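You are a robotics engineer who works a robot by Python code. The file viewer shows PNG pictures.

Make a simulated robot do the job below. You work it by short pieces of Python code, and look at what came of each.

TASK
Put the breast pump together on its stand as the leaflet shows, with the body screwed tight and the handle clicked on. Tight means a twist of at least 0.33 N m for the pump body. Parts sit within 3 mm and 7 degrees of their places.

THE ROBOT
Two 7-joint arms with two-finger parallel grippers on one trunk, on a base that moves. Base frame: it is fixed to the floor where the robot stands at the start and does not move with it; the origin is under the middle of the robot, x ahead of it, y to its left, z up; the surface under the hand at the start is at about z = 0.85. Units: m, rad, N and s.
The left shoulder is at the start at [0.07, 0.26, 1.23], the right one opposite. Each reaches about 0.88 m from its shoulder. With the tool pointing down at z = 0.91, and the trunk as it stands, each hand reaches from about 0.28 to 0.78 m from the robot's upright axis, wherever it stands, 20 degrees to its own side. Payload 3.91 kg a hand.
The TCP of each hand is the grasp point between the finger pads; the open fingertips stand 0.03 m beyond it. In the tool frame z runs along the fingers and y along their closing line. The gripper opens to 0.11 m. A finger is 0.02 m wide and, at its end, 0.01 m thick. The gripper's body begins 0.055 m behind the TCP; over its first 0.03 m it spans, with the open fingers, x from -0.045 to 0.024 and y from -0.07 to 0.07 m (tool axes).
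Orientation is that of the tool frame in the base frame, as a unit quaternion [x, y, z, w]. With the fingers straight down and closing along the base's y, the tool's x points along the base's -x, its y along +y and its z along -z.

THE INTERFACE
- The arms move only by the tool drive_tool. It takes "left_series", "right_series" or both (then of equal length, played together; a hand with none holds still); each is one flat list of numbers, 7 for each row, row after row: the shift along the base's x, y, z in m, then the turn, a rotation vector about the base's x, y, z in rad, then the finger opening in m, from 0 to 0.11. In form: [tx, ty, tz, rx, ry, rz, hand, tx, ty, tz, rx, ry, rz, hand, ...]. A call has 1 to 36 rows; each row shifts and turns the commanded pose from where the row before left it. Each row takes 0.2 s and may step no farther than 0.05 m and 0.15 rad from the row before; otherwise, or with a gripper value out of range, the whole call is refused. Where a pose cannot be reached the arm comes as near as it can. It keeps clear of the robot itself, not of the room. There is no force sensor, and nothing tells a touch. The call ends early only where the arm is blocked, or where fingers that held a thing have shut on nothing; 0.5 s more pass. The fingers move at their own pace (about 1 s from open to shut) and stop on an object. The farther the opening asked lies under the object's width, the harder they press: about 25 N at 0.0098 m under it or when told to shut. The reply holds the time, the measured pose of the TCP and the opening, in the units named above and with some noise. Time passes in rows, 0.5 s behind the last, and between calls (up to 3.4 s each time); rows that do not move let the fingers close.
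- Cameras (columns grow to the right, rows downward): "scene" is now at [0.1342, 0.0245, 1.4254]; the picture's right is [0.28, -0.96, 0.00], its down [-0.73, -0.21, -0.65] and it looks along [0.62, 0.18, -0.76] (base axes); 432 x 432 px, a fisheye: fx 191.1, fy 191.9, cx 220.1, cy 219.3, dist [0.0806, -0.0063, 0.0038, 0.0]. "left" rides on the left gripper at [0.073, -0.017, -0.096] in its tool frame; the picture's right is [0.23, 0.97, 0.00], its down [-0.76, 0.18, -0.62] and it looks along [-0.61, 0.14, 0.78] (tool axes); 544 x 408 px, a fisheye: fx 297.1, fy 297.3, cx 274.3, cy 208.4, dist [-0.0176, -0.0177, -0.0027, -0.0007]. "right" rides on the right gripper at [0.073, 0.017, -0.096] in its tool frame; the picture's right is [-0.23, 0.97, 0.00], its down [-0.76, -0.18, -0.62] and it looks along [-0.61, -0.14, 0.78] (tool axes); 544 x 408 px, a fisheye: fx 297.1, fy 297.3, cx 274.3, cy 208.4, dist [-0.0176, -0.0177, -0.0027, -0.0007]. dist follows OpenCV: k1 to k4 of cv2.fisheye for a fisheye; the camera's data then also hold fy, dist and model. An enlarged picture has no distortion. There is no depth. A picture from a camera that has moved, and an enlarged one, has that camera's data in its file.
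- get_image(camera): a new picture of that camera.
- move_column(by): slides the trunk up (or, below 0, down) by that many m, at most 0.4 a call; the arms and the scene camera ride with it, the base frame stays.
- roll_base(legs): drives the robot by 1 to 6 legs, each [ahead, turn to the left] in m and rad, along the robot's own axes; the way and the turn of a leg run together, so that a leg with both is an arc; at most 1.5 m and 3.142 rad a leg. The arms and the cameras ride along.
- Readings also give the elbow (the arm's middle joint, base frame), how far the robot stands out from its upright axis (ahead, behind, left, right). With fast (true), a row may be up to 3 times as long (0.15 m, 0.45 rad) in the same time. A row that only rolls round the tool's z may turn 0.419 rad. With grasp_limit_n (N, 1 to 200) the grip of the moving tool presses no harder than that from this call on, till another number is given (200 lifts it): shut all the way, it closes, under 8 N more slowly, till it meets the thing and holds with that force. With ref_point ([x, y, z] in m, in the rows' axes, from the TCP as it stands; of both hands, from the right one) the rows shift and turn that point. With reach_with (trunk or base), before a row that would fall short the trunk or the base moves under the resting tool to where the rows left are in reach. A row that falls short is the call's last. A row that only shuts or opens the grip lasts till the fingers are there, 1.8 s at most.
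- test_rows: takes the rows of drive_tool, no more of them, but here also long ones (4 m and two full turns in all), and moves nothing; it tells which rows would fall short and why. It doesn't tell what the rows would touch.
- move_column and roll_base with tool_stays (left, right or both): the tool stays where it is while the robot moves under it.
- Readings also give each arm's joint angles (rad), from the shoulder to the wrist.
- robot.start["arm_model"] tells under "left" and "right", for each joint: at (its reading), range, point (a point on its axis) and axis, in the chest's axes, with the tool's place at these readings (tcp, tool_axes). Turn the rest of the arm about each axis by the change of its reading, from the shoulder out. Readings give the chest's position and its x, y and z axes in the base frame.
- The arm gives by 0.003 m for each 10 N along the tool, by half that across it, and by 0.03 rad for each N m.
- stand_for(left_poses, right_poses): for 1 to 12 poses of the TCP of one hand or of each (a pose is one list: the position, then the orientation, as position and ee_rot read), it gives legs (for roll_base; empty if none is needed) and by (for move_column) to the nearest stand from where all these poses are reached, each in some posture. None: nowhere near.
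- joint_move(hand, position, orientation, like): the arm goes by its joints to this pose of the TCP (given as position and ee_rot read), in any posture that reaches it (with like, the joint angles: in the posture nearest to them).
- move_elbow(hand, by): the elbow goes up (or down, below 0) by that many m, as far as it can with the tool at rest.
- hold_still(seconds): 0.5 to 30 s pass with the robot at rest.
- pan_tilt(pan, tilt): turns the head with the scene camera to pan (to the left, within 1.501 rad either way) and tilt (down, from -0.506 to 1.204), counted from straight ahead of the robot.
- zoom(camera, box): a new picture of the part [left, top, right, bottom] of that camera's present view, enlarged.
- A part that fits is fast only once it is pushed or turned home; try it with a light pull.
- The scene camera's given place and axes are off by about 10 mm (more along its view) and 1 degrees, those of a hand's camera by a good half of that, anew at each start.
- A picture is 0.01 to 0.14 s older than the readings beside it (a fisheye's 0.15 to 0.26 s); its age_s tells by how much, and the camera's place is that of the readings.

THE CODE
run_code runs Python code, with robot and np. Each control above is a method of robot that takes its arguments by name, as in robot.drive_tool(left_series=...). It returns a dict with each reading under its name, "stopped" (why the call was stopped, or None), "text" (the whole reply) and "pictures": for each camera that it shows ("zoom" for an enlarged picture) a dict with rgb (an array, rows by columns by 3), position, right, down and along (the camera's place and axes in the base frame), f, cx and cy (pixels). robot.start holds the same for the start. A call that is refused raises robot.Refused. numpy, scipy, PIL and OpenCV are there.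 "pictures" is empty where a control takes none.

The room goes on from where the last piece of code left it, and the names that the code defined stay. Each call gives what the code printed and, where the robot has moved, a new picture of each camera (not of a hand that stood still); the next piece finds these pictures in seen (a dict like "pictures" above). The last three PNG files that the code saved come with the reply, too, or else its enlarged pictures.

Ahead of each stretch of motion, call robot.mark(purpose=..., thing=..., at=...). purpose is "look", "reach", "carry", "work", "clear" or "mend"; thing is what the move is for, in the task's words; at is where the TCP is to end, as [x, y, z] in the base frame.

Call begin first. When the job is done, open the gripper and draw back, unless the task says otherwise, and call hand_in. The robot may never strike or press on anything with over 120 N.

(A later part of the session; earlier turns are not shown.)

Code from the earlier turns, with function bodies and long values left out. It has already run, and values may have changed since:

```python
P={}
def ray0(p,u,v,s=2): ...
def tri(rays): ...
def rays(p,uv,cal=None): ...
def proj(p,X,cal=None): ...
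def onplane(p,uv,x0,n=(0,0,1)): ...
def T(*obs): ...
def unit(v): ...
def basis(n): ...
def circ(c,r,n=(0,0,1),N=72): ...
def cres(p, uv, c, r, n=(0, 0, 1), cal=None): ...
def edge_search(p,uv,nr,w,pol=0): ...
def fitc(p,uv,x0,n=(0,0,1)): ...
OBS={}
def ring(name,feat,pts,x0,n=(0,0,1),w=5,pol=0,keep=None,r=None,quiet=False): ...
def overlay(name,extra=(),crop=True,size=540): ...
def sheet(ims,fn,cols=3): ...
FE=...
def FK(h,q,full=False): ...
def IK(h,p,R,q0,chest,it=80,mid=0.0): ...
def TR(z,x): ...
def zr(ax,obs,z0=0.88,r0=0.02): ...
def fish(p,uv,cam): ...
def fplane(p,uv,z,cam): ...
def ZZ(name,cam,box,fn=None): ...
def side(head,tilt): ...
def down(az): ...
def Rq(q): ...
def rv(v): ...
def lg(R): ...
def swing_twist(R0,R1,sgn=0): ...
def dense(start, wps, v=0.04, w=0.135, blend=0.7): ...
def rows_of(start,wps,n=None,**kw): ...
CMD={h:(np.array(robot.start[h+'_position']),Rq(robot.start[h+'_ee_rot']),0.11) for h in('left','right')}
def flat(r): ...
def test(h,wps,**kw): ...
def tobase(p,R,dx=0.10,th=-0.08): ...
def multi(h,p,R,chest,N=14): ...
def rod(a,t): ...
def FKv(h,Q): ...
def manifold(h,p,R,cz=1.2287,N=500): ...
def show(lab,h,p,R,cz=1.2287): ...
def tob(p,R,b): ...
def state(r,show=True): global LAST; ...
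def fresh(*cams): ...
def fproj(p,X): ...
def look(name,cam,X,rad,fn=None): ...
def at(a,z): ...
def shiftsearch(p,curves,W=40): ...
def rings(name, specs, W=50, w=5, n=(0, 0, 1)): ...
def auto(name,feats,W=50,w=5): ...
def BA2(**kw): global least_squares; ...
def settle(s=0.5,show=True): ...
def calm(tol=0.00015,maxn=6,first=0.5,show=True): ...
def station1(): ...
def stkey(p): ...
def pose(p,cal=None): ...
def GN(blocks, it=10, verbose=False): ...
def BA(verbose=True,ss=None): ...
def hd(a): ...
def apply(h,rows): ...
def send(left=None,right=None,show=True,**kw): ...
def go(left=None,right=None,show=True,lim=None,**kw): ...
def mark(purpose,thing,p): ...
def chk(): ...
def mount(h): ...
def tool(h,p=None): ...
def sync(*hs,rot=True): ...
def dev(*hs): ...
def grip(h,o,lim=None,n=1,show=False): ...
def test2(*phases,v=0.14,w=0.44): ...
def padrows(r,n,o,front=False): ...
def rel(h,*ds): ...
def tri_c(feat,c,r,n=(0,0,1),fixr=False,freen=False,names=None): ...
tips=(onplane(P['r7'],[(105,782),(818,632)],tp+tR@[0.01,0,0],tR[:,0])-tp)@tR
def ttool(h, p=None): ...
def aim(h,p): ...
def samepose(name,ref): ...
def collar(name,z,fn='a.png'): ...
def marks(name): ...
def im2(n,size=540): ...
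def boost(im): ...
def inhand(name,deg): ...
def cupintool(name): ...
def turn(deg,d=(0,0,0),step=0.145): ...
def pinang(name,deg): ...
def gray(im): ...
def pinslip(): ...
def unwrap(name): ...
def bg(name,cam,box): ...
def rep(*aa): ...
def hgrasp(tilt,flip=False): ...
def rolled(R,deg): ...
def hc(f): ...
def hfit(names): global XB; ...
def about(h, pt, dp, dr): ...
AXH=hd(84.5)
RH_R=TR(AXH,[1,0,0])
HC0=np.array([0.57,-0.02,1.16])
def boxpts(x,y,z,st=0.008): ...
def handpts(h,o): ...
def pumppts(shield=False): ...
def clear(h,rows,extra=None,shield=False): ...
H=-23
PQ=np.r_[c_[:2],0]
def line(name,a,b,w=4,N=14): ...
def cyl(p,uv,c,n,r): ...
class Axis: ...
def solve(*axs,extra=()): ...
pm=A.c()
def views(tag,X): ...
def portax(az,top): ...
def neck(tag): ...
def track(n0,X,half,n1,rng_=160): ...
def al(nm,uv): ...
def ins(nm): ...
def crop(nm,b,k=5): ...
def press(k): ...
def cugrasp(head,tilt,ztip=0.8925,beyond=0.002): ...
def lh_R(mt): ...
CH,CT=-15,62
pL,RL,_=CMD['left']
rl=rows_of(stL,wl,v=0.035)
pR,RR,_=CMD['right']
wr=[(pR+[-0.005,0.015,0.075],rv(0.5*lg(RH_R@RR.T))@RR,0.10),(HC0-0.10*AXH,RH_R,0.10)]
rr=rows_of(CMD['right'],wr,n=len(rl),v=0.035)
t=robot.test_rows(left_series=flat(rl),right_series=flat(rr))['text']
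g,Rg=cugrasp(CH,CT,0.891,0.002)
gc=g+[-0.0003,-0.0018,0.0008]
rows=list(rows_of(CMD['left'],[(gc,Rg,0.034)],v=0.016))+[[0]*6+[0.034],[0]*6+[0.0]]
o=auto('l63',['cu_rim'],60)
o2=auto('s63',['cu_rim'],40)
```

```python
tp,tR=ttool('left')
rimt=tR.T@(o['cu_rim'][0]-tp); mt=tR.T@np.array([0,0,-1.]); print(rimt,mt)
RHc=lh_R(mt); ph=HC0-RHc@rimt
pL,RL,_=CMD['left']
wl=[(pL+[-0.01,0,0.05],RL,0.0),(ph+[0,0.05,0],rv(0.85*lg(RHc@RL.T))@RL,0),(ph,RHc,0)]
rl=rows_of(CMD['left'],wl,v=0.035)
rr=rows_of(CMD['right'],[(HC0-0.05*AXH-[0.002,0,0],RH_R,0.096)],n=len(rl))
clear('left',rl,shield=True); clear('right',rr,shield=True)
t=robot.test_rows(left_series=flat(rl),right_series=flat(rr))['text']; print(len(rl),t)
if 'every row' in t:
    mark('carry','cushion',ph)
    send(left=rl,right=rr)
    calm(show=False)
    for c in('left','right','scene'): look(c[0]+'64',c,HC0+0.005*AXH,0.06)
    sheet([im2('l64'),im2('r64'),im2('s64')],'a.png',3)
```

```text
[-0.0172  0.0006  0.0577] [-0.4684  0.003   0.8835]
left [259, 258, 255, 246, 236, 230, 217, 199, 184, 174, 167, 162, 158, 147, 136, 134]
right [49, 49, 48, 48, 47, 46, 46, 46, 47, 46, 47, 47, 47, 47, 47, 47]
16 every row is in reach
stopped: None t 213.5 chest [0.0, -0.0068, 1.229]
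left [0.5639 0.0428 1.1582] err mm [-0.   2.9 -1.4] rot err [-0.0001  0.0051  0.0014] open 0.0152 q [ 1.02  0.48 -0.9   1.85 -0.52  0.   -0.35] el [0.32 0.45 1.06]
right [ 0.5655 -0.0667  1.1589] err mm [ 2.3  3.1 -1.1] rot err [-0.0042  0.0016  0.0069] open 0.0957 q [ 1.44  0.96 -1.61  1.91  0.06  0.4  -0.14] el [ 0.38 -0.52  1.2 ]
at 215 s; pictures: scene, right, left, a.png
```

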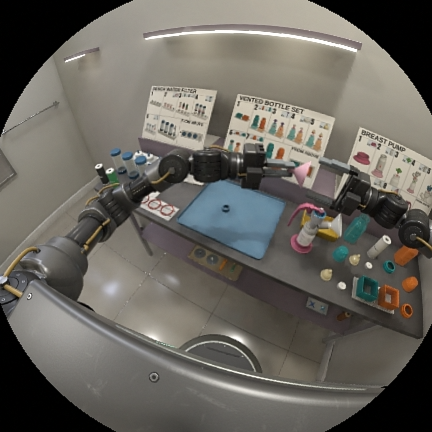

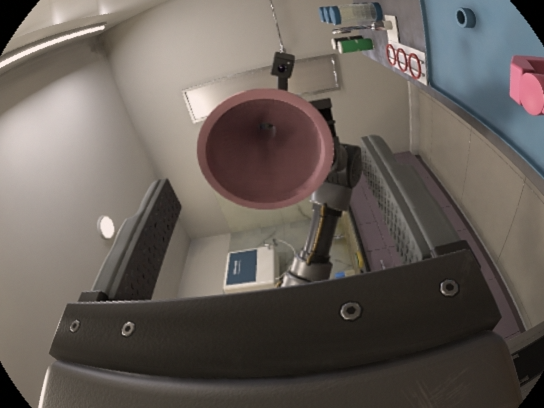

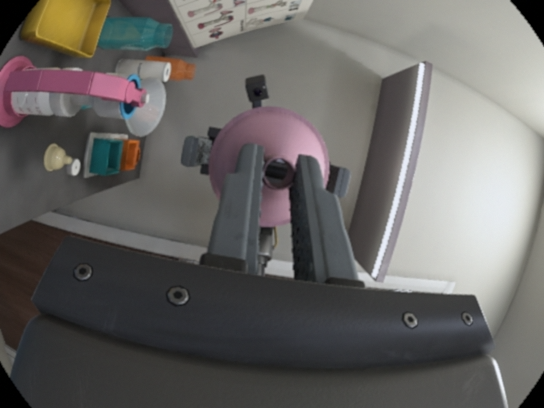

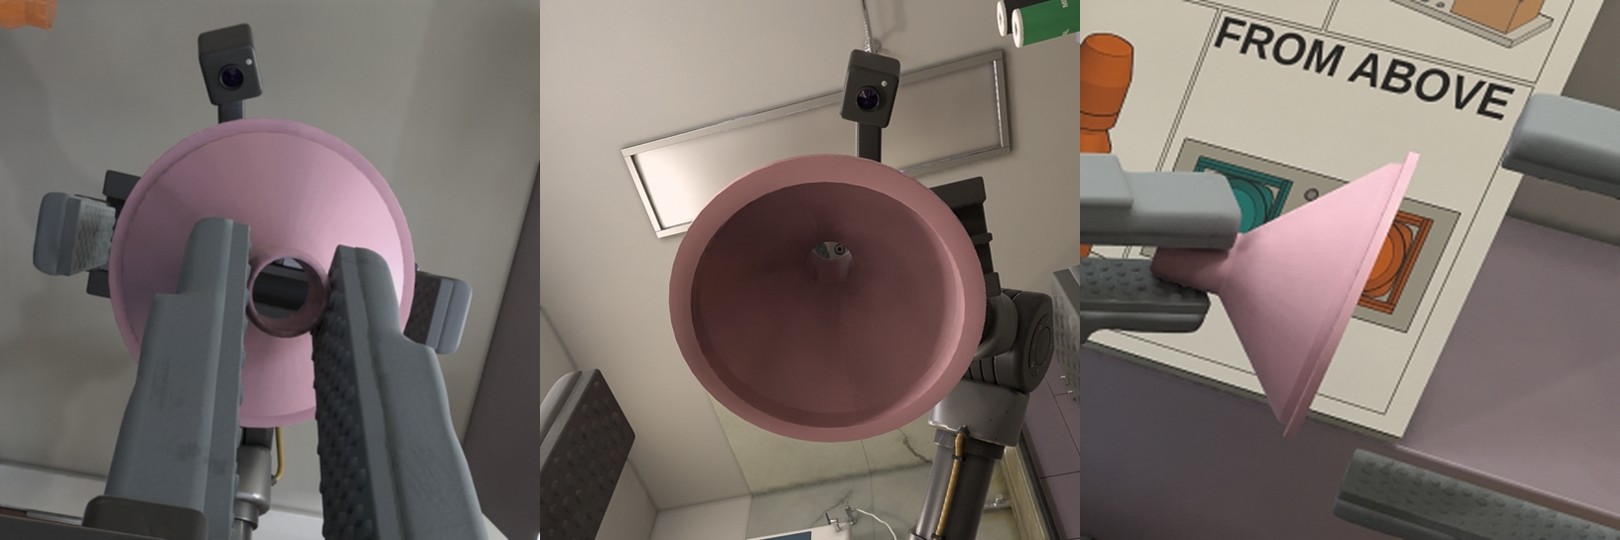

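```python
tp,tR=ttool('left'); cL=tp+tR@rimt; mL=tR@mt
rp,rR=ttool('right')
print('from left',cL,mL,'in right tool',rR.T@(cL-rp),rR.T@mL)
a=rings('l64',[('cub',cL,0.0369,0)],20,4,n=mL)
b=rings('r64',[('cuf',cL+0.002*mL,0.0369,0)],50,5,n=mL)
cf,rf=b['cuf']; oc=pose(P['r64'])[0]; cf2=oc+(cf-oc)*0.0369/rf
print('front face in right tool',rR.T@(cf-rp),rf,rR.T@(cf2-rp))
op=0.0957
tips=[np.array([rp+rR@[x,s*op/2,0.029] for x in(-.01,.01)]) for s in(-1,1)]
sheet([overlay(nm,[circ(cL,0.0369,mL),circ(cL+0.0025*mL,0.0369,mL)]+tips,size=700) for nm in('l64','r64','s64')],'a.png',3)
```

```text
from left [ 0.5711 -0.0191  1.1587] [-0.096  -0.9954 -0.0004] in right tool [ 0.0031 -0.0002  0.0505] [-0.006   0.0053 -1.    ]
l64 cub d mm [ 0.1 -0.  -0. ] dr 0.03 51
r64 cuf fail index 0 is out of bounds for axis 1 with size 0
Traceback (most recent call last):
  File "code115", line 6, in <module>
    cf,rf=b['cuf']; oc=pose(P['r64'])[0]; cf2=oc+(cf-oc)*0.0369/rf
          ~^^^^^^^
KeyError: 'cuf'
at 215 s; pictures: none, as the robot has not moved
```

```python
op=0.0957
tips=[np.array([rp+rR@[x,s*op/2,0.029] for x in(-.01,.01)]) for s in(-1,1)]
sc_=P['r64']['rgb'].shape[0]*2/540
pts=np.array([[670,300],[832,155],[985,310],[830,442],[720,200],[940,405],[945,205],[715,397]],float)-[540,0]
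try:
    cf,rf=ring('r64','cuf',pts*sc_,cL+0.0025*mL,n=mL,w=5)
    oc=pose(P['r64'])[0]; cf2=oc+(cf-oc)*0.0369/rf
    print('front face in right tool',rR.T@(cf-rp),rf,rR.T@(cf2-rp))
except Exception as e: print(e)
look('s64b','scene',HC0-0.01*AXH,0.06)
sheet([overlay(nm,[circ(cL,0.0369,mL),circ(cL+0.0025*mL,0.0369,mL)]+tips,size=800) for nm in('l64','r64')],'a.png',2)
sheet([overlay(nm,[circ(cL,0.0369,mL)]+tips,size=1000) for nm in('s64b',)],'b.png',1)
```

```text
r64 cuf c [ 0.5673 -0.0212  1.1582] r 0.0379 n 63 rms 0.43
front face in right tool [-0.0005  0.0003  0.0481] 0.03787354873119989 [0.0015 0.0008 0.0444]
at 215 s; pictures: a.png, b.png
```

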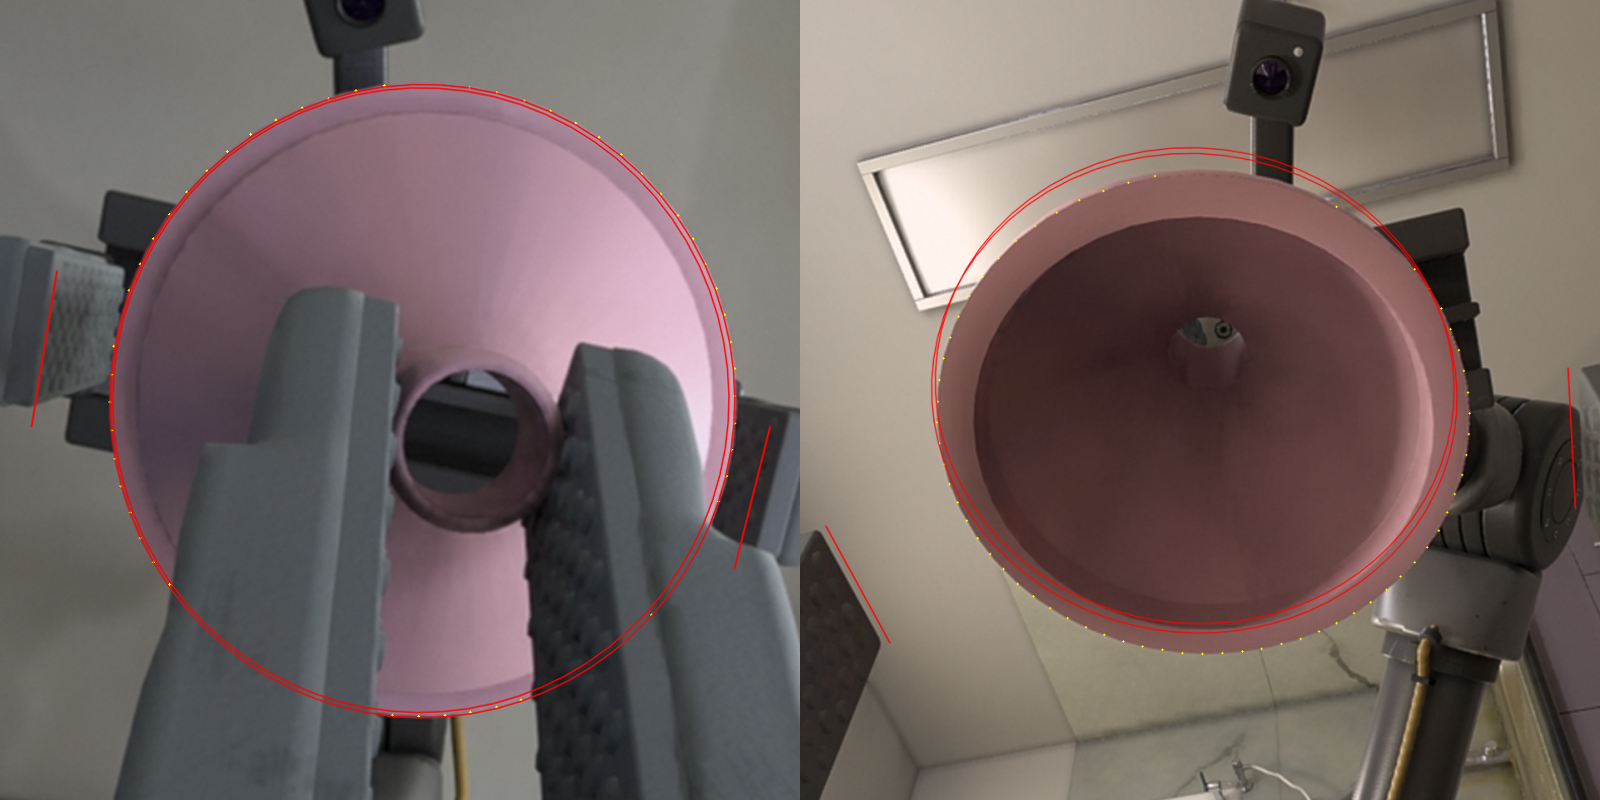

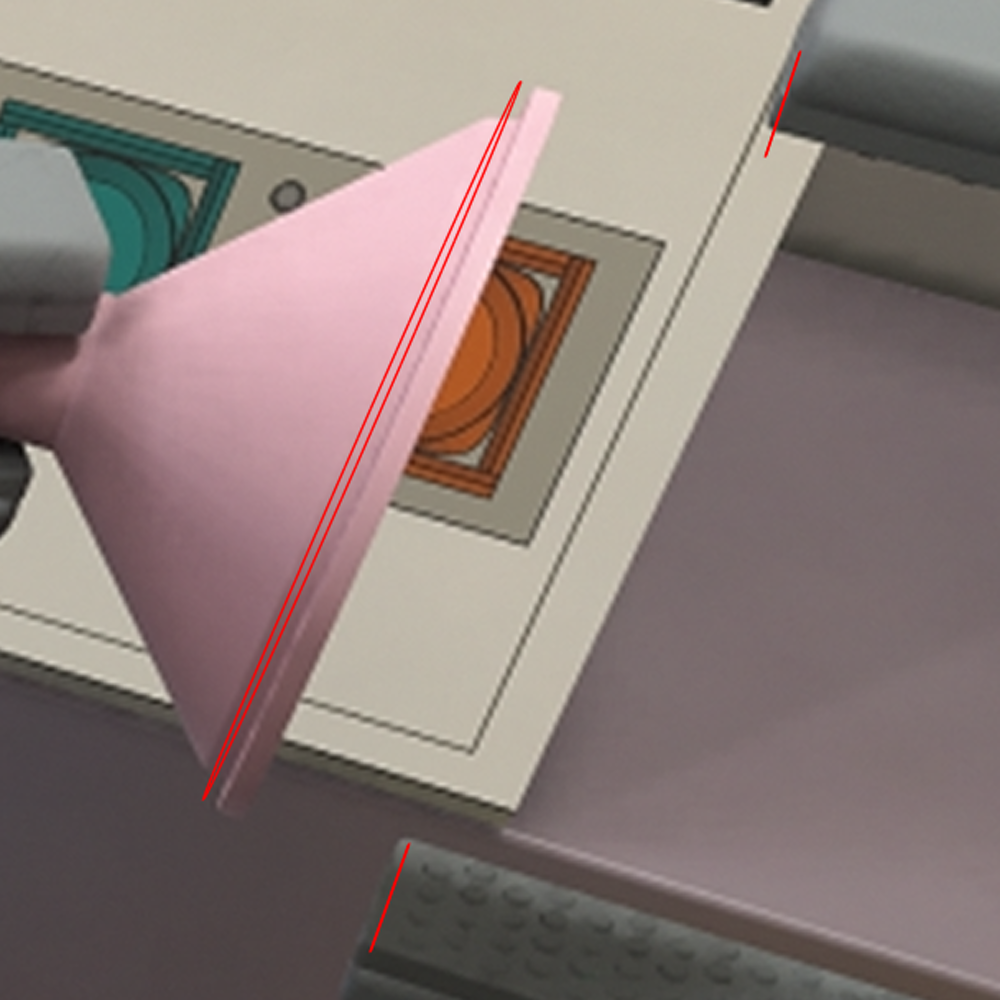

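```python
pR,RR,_=CMD['right']
tgt=pR+rR@np.array([0.001,0.0004,0.0213])
mark('reach','cushion',tgt)
go(right=[(tgt,None,0.084)],v=0.012)
calm(show=False)
for c in('left','right'): look(c[0]+'65',c,cL,0.06)
look('s65','scene',cL,0.05)
sheet([im2('l65',700),im2('r65',700)],'a.png',2); sheet([im2('s65',1000)],'b.png',1)
```

```text
stopped: None t 215.8 chest [0.0001, -0.007, 1.2289]
left [0.5639 0.0425 1.158 ] err mm [-0.   2.6 -1.6] rot err [-0.0001  0.0051  0.0014] open 0.0152 q [ 1.02  0.48 -0.9   1.85 -0.52  0.   -0.35] el [0.32 0.45 1.07]
right [ 0.5691 -0.0474  1.1592] err mm [ 3.   1.2 -0.3] rot err [-0.0042  0.0016  0.0069] open 0.0838 q [ 1.43  0.91 -1.61  1.9   0.06  0.36 -0.14] el [ 0.39 -0.5   1.19]
at 216 s; pictures: scene, right, a.png, b.png
```

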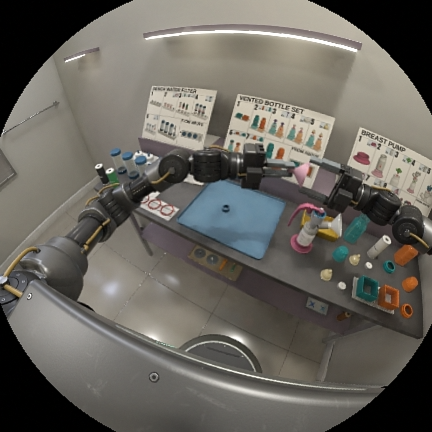

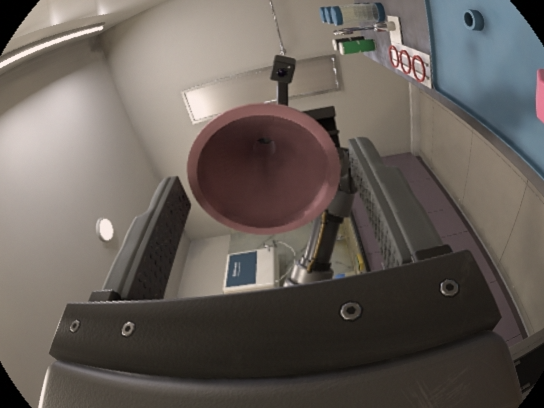

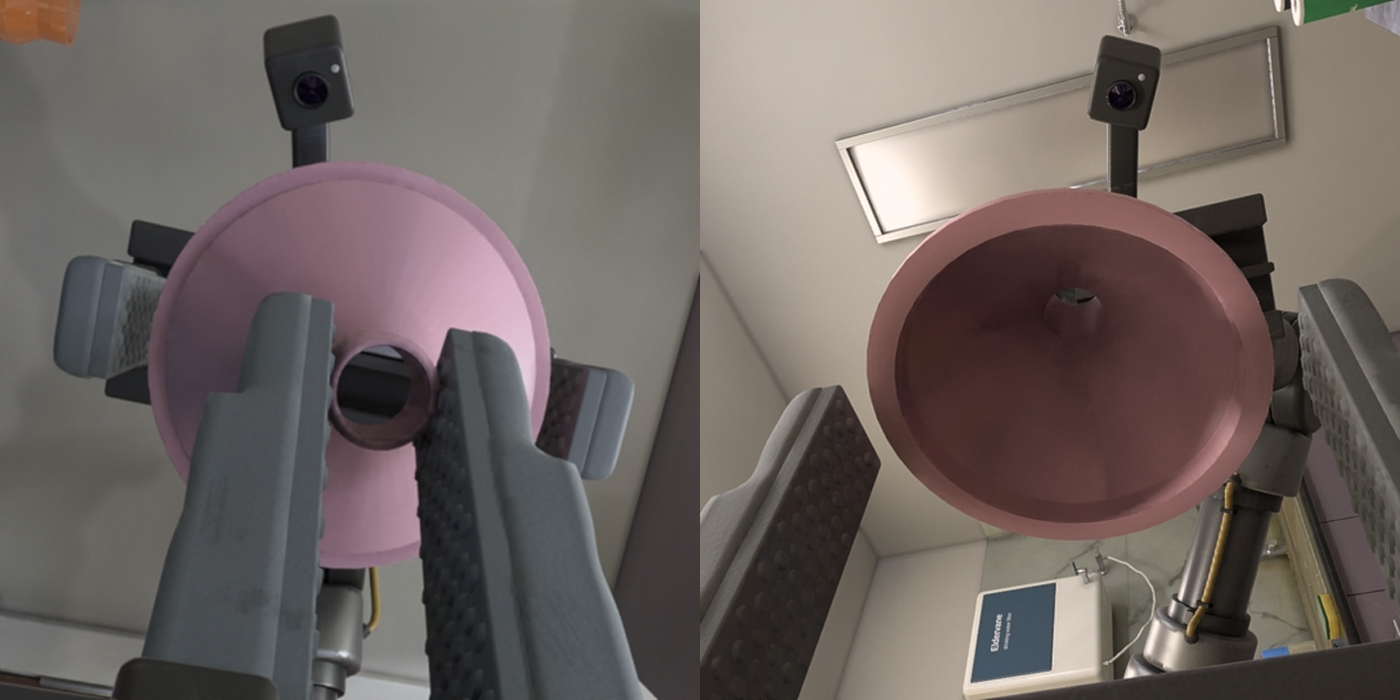

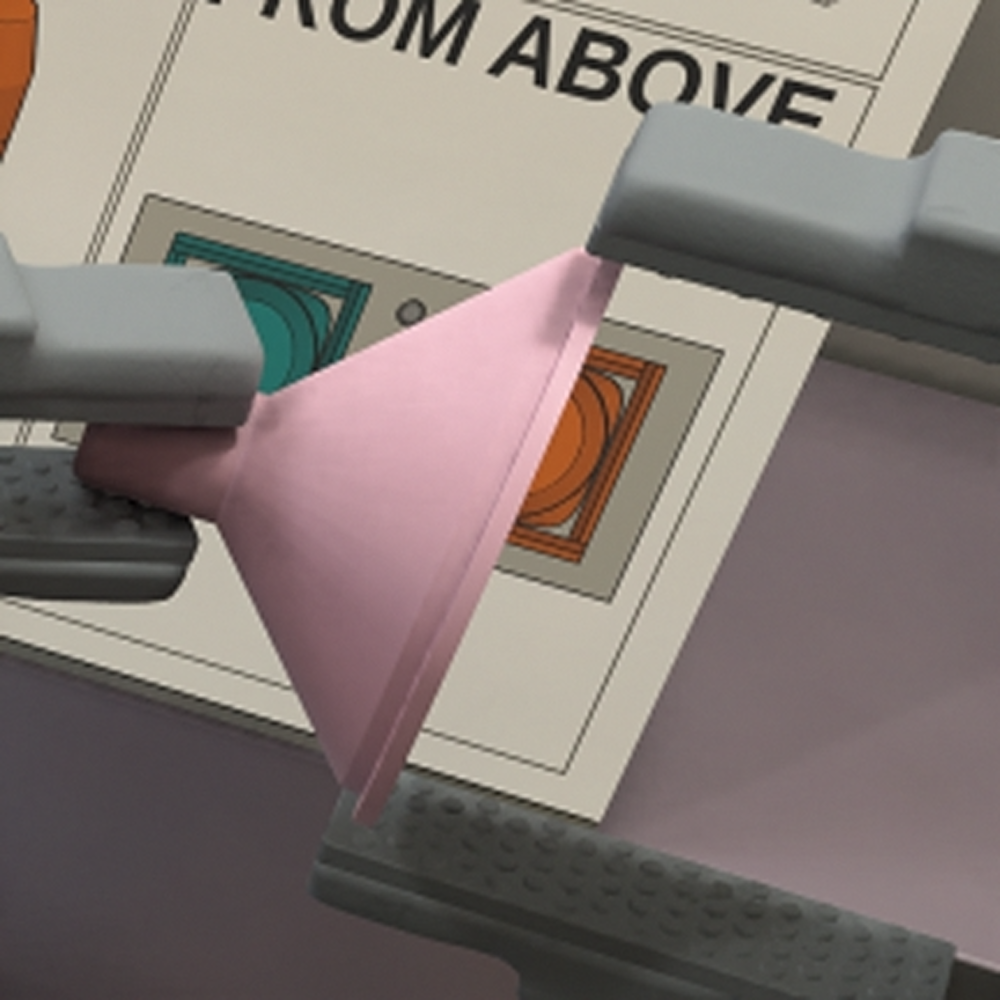

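```python
send(right=[[0]*6+[0.078],[0]*6+[0.0]],grasp_limit_n=20)
settle(show=False)
for c in('left','right'): look(c[0]+'66',c,cL,0.06)
look('s66','scene',cL,0.05)
sheet([im2('l66'),im2('r66'),im2('s66')],'a.png',3)
```

```text
stopped: None t 217.3 chest [0.0001, -0.007, 1.2289]
left [0.5638 0.0425 1.158 ] err mm [-0.1  2.6 -1.6] rot err [-0.0001  0.0051  0.0014] open 0.0152 q [ 1.02  0.48 -0.9   1.85 -0.52  0.   -0.35] el [0.32 0.45 1.07]
right [ 0.5693 -0.0475  1.1593] err mm [ 3.2  1.1 -0.2] rot err [-0.0057  0.0003  0.0054] open 0.0729 q [ 1.43  0.91 -1.61  1.9   0.06  0.36 -0.14] el [ 0.39 -0.5   1.19]
at 218 s; pictures: scene, right, a.png
```

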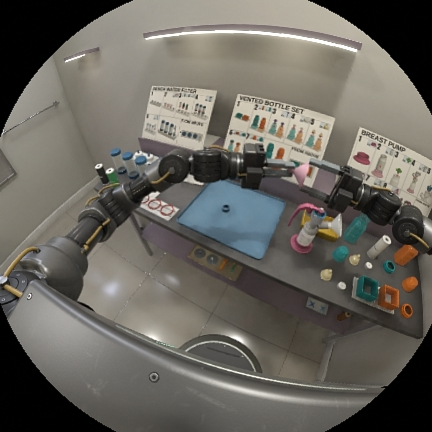

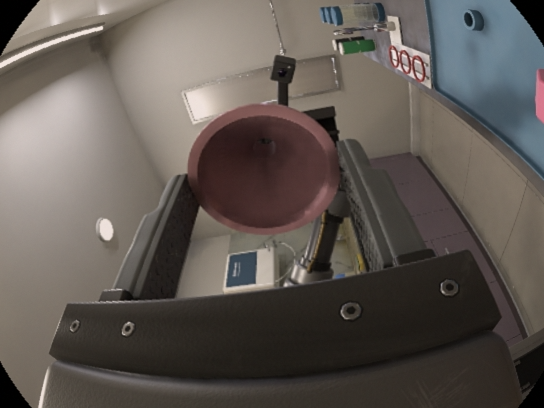

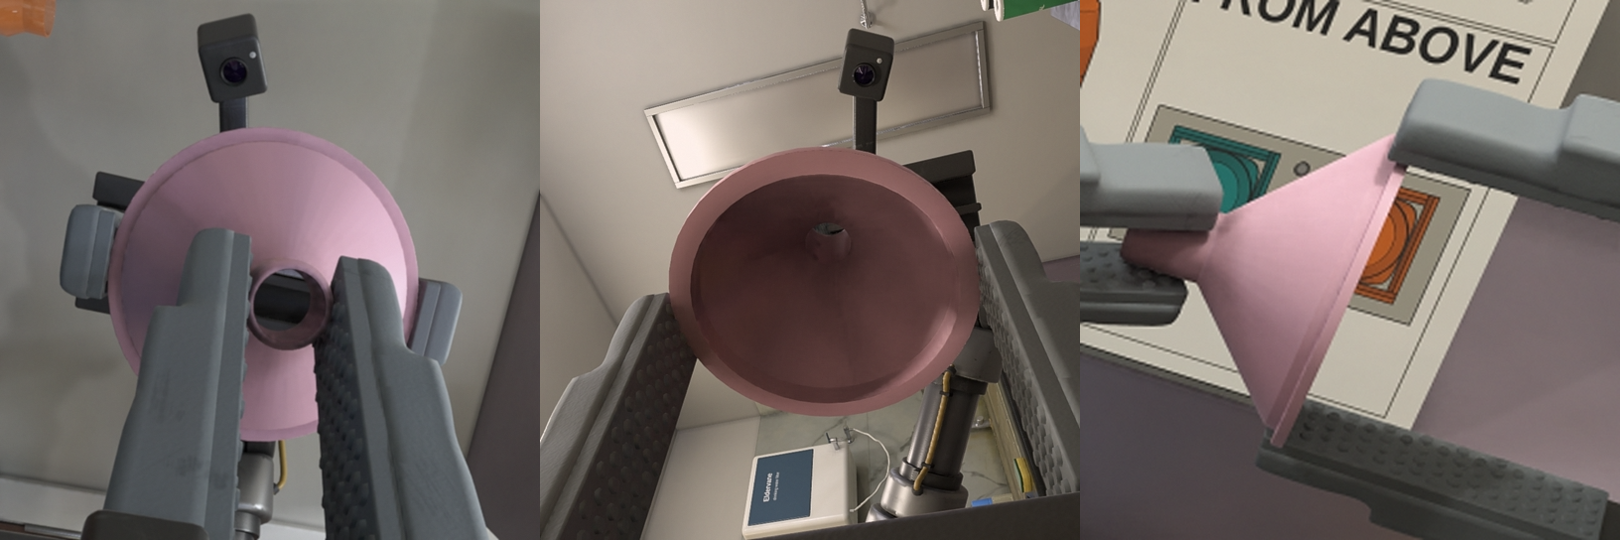

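```python
HOLD=np.array([0.5892,-0.1058,0.906]); RHold=side(H,12)
pL,RL,_=CMD['left']; pR,RR,_=CMD['right']
ns=unit(hd(263.9)*np.cos(np.radians(34))+[0,0,np.sin(np.radians(34))])
SC=np.array([0.5916,-0.1868,1.0135]); RI=TR(-ns,[1,0,0])
CUZ=0.0267
pre=SC+(0.056+CUZ)*ns-[0.0022,0.0008,0]
cupts=np.vstack([circ([0,0,CUZ+d],0.037-d*0.95,(0,0,1),24) for d in np.linspace(0,0.03,5)]+[circ([0,0,CUZ+0.0474],0.008,(0,0,1),8)])
wl=[(pL-0.04*RL[:,2],RL,0.07),(np.array([0.48,0.01,1.03]),rv(0.65*lg(RHold@RL.T))@RL,0.07),(HOLD+[0,0,0.029]-0.09*hd(H),RHold,0.07),(HOLD+[0,0,0.002]-0.05*hd(H),RHold,0.07)]
wr=[(pR-0.07*AXH,RR,0.0),(pre+0.015*ns+[0,0,0.025],RI,0.0),(pre,RI,0.0)]
stL=(pL,RL,0.045)
rl=rows_of(stL,wl,v=0.035); rr=rows_of(CMD['right'],wr,n=len(rl),v=0.03); rl=rows_of(stL,wl,n=len(rr),v=0.035)
clear('left',rl,shield=True); clear('right',rr,extra=cupts,shield=True)
print(len(rl),robot.test_rows(left_series=flat(rl),right_series=flat(rr))['text'])
```

```text
left [111, 126, 126, 115, 106, 100, 97, 95, 94, 93, 83, 68, 55, 46, 31, 20, 18]
right [45, 46, 46, 46, 47, 54, 49, 42, 34, 40, 33, 27, 33, 35, 33, 28, 27]
17 every row is in reach
at 218 s; pictures: scene
```

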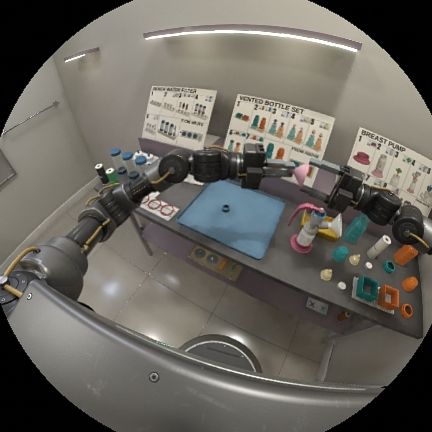

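```python
mark('clear','cushion',pL)
r=send(left=[[0]*6+[0.045]],show=False)
fresh(); look('r67','right',cL,0.06)
d=np.abs(P['r67']['rgb'].astype(float)-P['r66']['rgb']).mean(); print('diff',d)
if d<10:
    mark('carry','cushion',pre)
    send(left=rl,right=rr)
    calm(show=False)
    look('r68','right',SC+0.04*ns,0.06); look('s68','scene',SC+0.015*ns,0.07); look('l68','left',PQ+[0,0,0.91],0.07)
    sheet([im2('l68'),im2('r68'),im2('r67')],'a.png',3); sheet([im2('s68',1000)],'b.png',1)
else: sheet([im2('r66'),im2('r67')],'a.png',2)
```

```text
diff 4.991882253820646
stopped: None t 222.5 chest [-0.0001, -0.0071, 1.2288]
left [ 0.5442 -0.0863  0.9067] err mm [ 1.  -0.  -1.3] rot err [-0.0072  0.0015  0.0043] open 0.0702 q [ 0.62  0.   -1.5   1.58  0.79 -0.73 -2.74] el [0.26 0.26 0.92]
right [ 0.5854 -0.2554  1.0587] err mm [ 3.3  0.4 -1. ] rot err [-0.0063  0.0004  0.0036] open 0.0728 q [ 1.72  1.15 -1.84  1.71 -0.6   0.65 -0.53] el [ 0.32 -0.57  1.25]
at 223 s; pictures: scene, right, left, a.png, b.png
```

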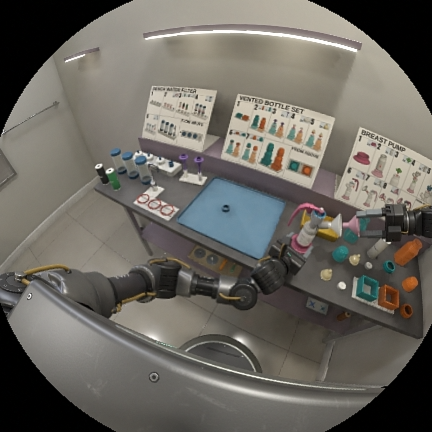

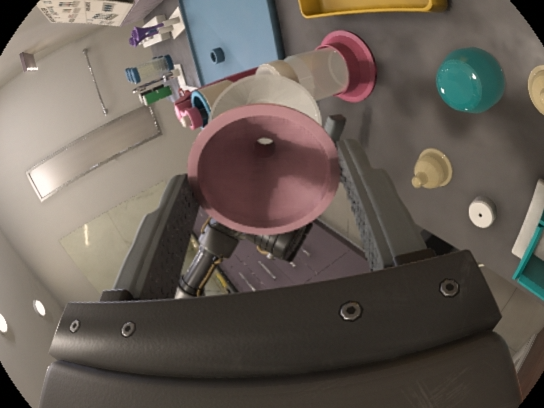

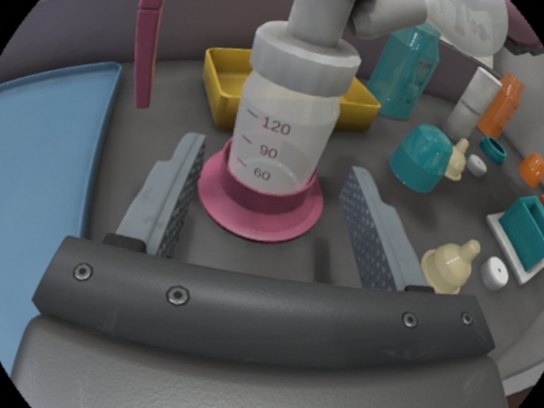

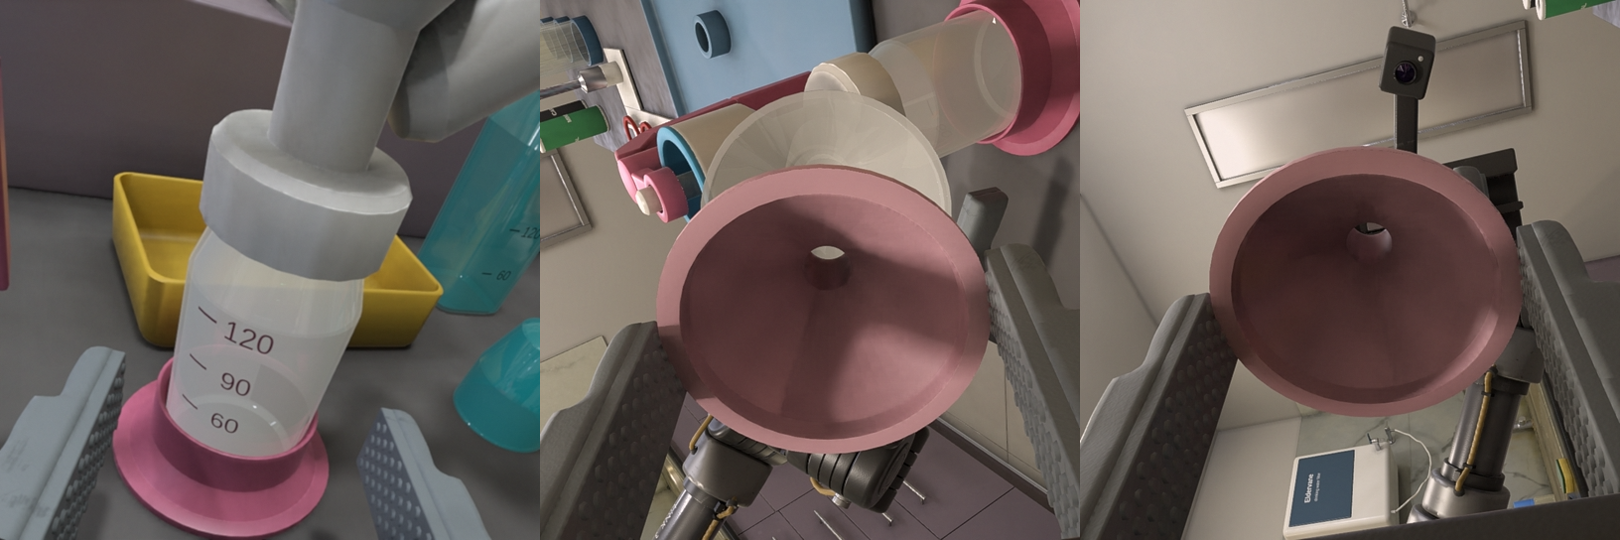

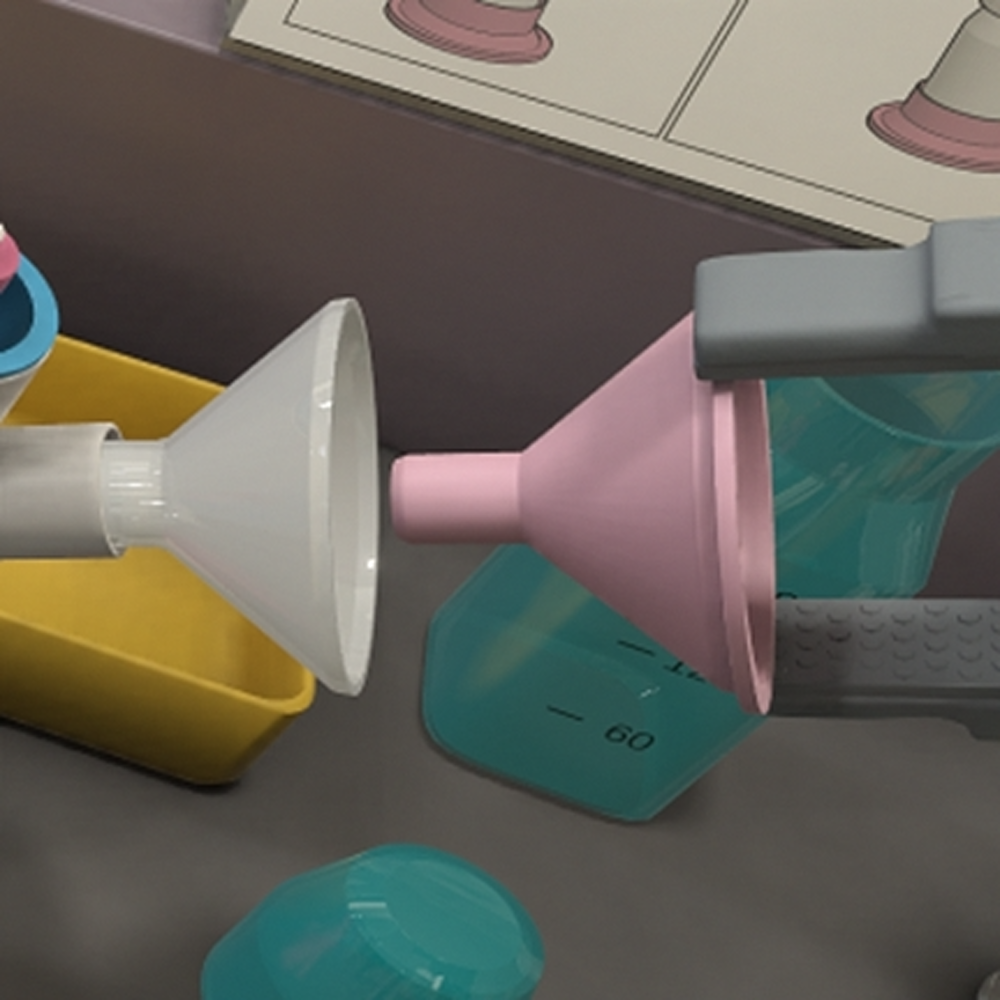

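```python
s=P['l68']['rgb'].shape[0]*2/540
oc=pose(P['l68'])[0]; vd=unit((PQ-oc)*[1,1,0])
X=onplane(P['l68'],np.array([[168,400],[187,282],[305,448],[361,314]])*s,PQ,vd); lt=np.cross([0,0,1],vd)
print(X,(X-PQ)@lt)
tp,tR=ttool('left'); print('off',tp-CMD['left'][0],(PQ-tp)@hd(H+90))
print([k for k in FE if k.startswith('st')])
sheet([overlay('l68',[circ(PQ+[0,0,z],0.026) for z in(0.88,0.90,0.92)],size=900)],'a.png',1)
```

```text
[[ 0.6124 -0.0875  0.8668]
 [ 0.6123 -0.0876  0.9153]
 [ 0.5844 -0.1349  0.8639]
 [ 0.5857 -0.1327  0.9228]] [ 0.0248  0.0246 -0.0302 -0.0277]
off [ 0.0021  0.0007 -0.0016] -0.00016794235702733855
['st_base', 'st_top']
at 223 s; pictures: a.png
```

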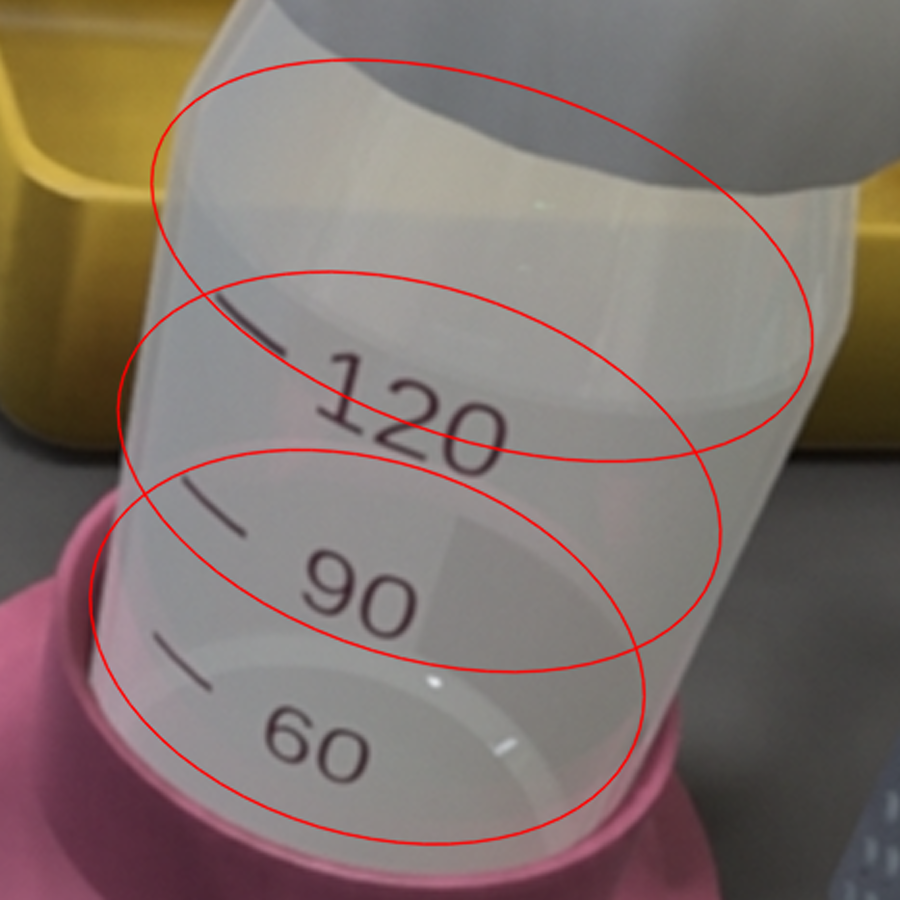

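```python
HOLD2=HOLD-0.0014*hd(H+90)
rl=rows_of(CMD['left'],[(HOLD2,RHold,0.066)],v=0.018)
mid=pre-0.020*ns
rr=rows_of(CMD['right'],[(mid,RI,0.0)],n=len(rl),v=0.018)
clear('left',rl,shield=True)
mark('carry','cushion',mid)
send(left=rl,right=rr,show=False)
mark('reach','bottle',HOLD2)
send(left=[[0]*6+[0.0]],grasp_limit_n=200)
calm(show=False)
look('r69','right',SC+0.025*ns,0.06); look('s69','scene',SC+0.008*ns,0.06); look('l69','left',SC+0.015*ns,0.05)
sheet([im2('l69',700),im2('r69',700)],'a.png',2); sheet([im2('s69',1000)],'b.png',1)
```

```text
left [15, 8, 5, 4, 4]
stopped: None t 226.1 chest [0.0001, -0.0072, 1.2287]
left [ 0.5882 -0.1059  0.9049] err mm [-0.5  1.2 -1.1] rot err [-0.0081  0.0033  0.0056] open 0.0503 q [ 0.67 -0.07 -1.44  1.4   0.64 -0.68 -2.62] el [0.28 0.23 0.94]
right [ 0.5862 -0.2375  1.0478] err mm [ 2.3  1.8 -0.8] rot err [-0.0046  0.0003  0.0037] open 0.0728 q [ 1.69  1.12 -1.84  1.72 -0.57  0.61 -0.52] el [ 0.33 -0.56  1.24]
at 227 s; pictures: scene, right, left, a.png, b.png
```

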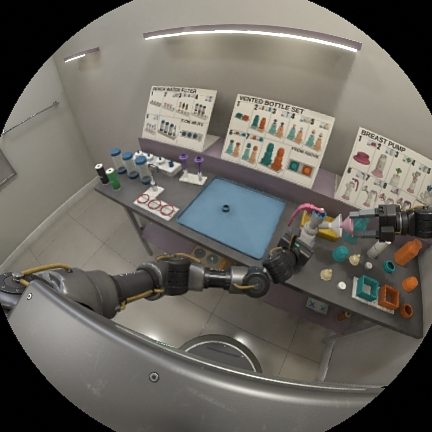

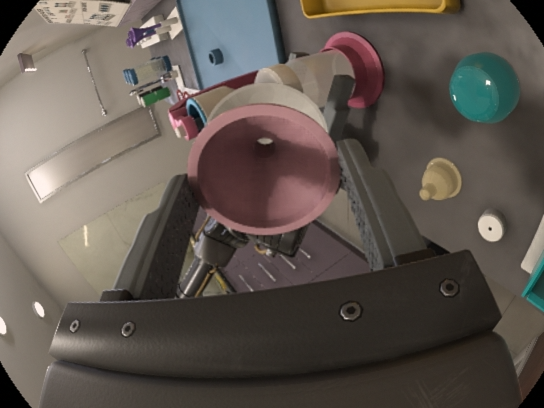

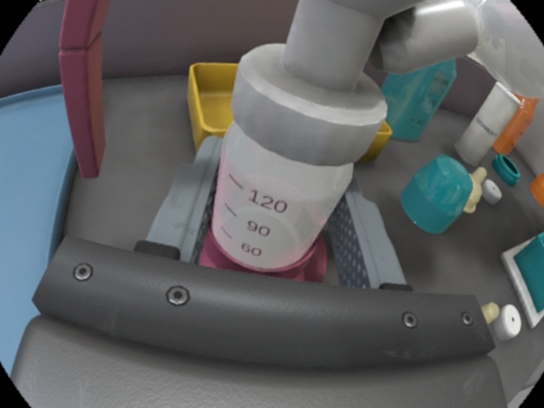

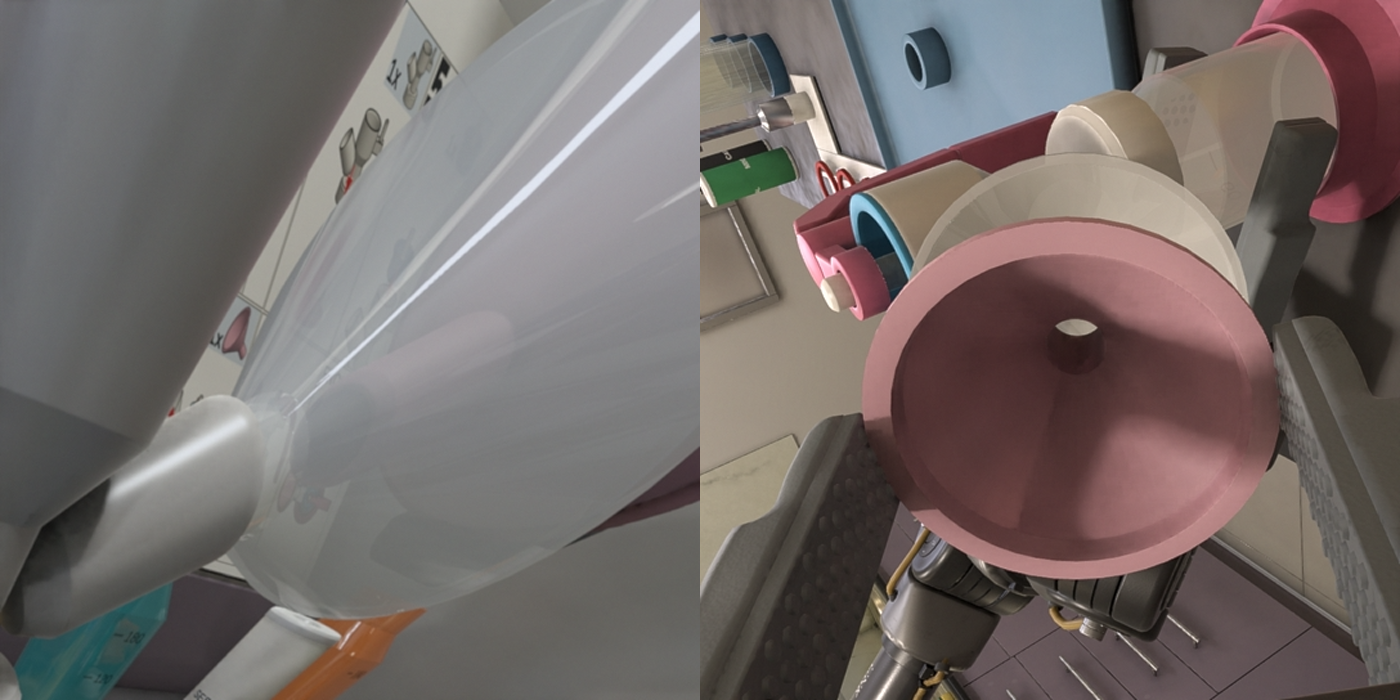

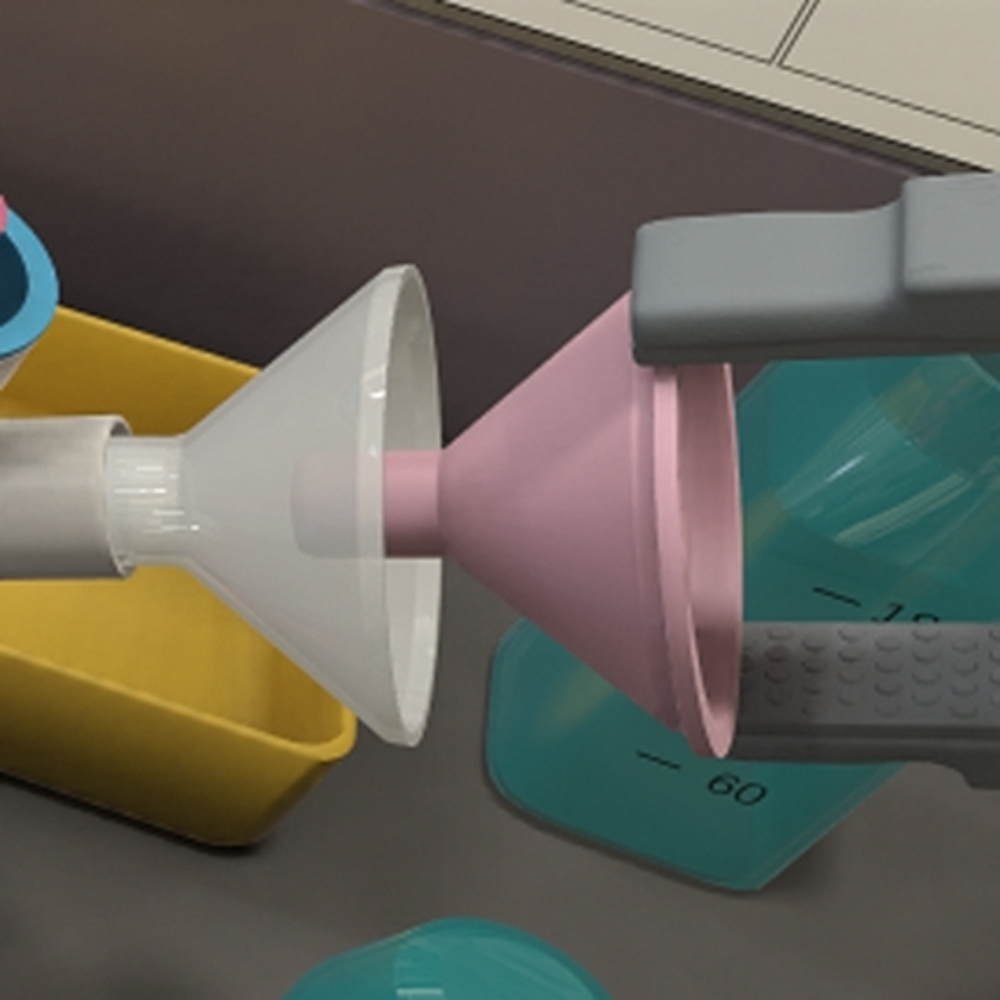

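```python
ss=P['s69']['rgb'].shape[0]*2/1000; sr=P['r69']['rgb'].shape[0]*2/700
f_=lambda a,s,o=0:(np.array(a,float)-[o,0]+.5)*s-.5
OBS[('s69','shm')]=f_([(410,265),(428,290),(439,380),(440,620),(432,700),(413,746),(398,715),(387,620),(383,500),(383,400),(392,300)],ss)
OBS[('s69','cum')]=f_([(742,500),(743,620),(736,710),(722,758),(700,715),(686,620),(678,500),(675,400),(732,400)],ss)
rp,rR=ttool('right'); cc=rp+rR@[0,0,CUZ-0.0026]
ring('r69','cum',f_([(863,390),(890,305),(970,238),(1070,216),(1180,240),(1255,310),(1280,400),(1240,510),(1150,568),(1070,579),(980,560),(900,495)],sr,700),cc,n=ns,w=4)
OBS[('r69','shm')]=f_([(912,270),(940,218),(990,175),(1050,153),(1100,153),(1160,172),(1210,215),(1240,270)],sr,700)
c1,r1,n1=tri_c('shm',SC,0.0366,ns,freen=True)
c2,r2,n2=tri_c('cum',cc,0.0369,ns,freen=True)
print('shield in tool',rR.T@(c1-rp),rR.T@n1); print('cush in tool',rR.T@(c2-rp),rR.T@n2)
ex=[circ(c1,r1,n1),circ(c2,r2,n2),circ(c1-0.029*n1,0.0105,n1),circ(c2-0.050*n2,0.008,n2)]
sheet([overlay(nm,ex,size=800) for nm in('r69','s69')],'a.png',2)
```

```text
r69 cum c [ 0.5859 -0.2185  1.0332] r 0.0373 n 55 rms 0.80
shm [ 0.5906 -0.1897  1.0127] r 0.0356 [-0.088  -0.8512  0.5174] [('s69', 3.5), ('r69', 1.2)]
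cum [ 0.5859 -0.2183  1.0332] r 0.0373 [-0.0848 -0.8231  0.5615] [('s69', 4.0), ('r69', 0.7)]
shield in tool [0.0021 0.001  0.0597] [-0.0041  0.0562 -0.9984]
cush in tool [0.0004 0.0003 0.0242] [-0.0006  0.004  -1.    ]
at 227 s; pictures: a.png
```

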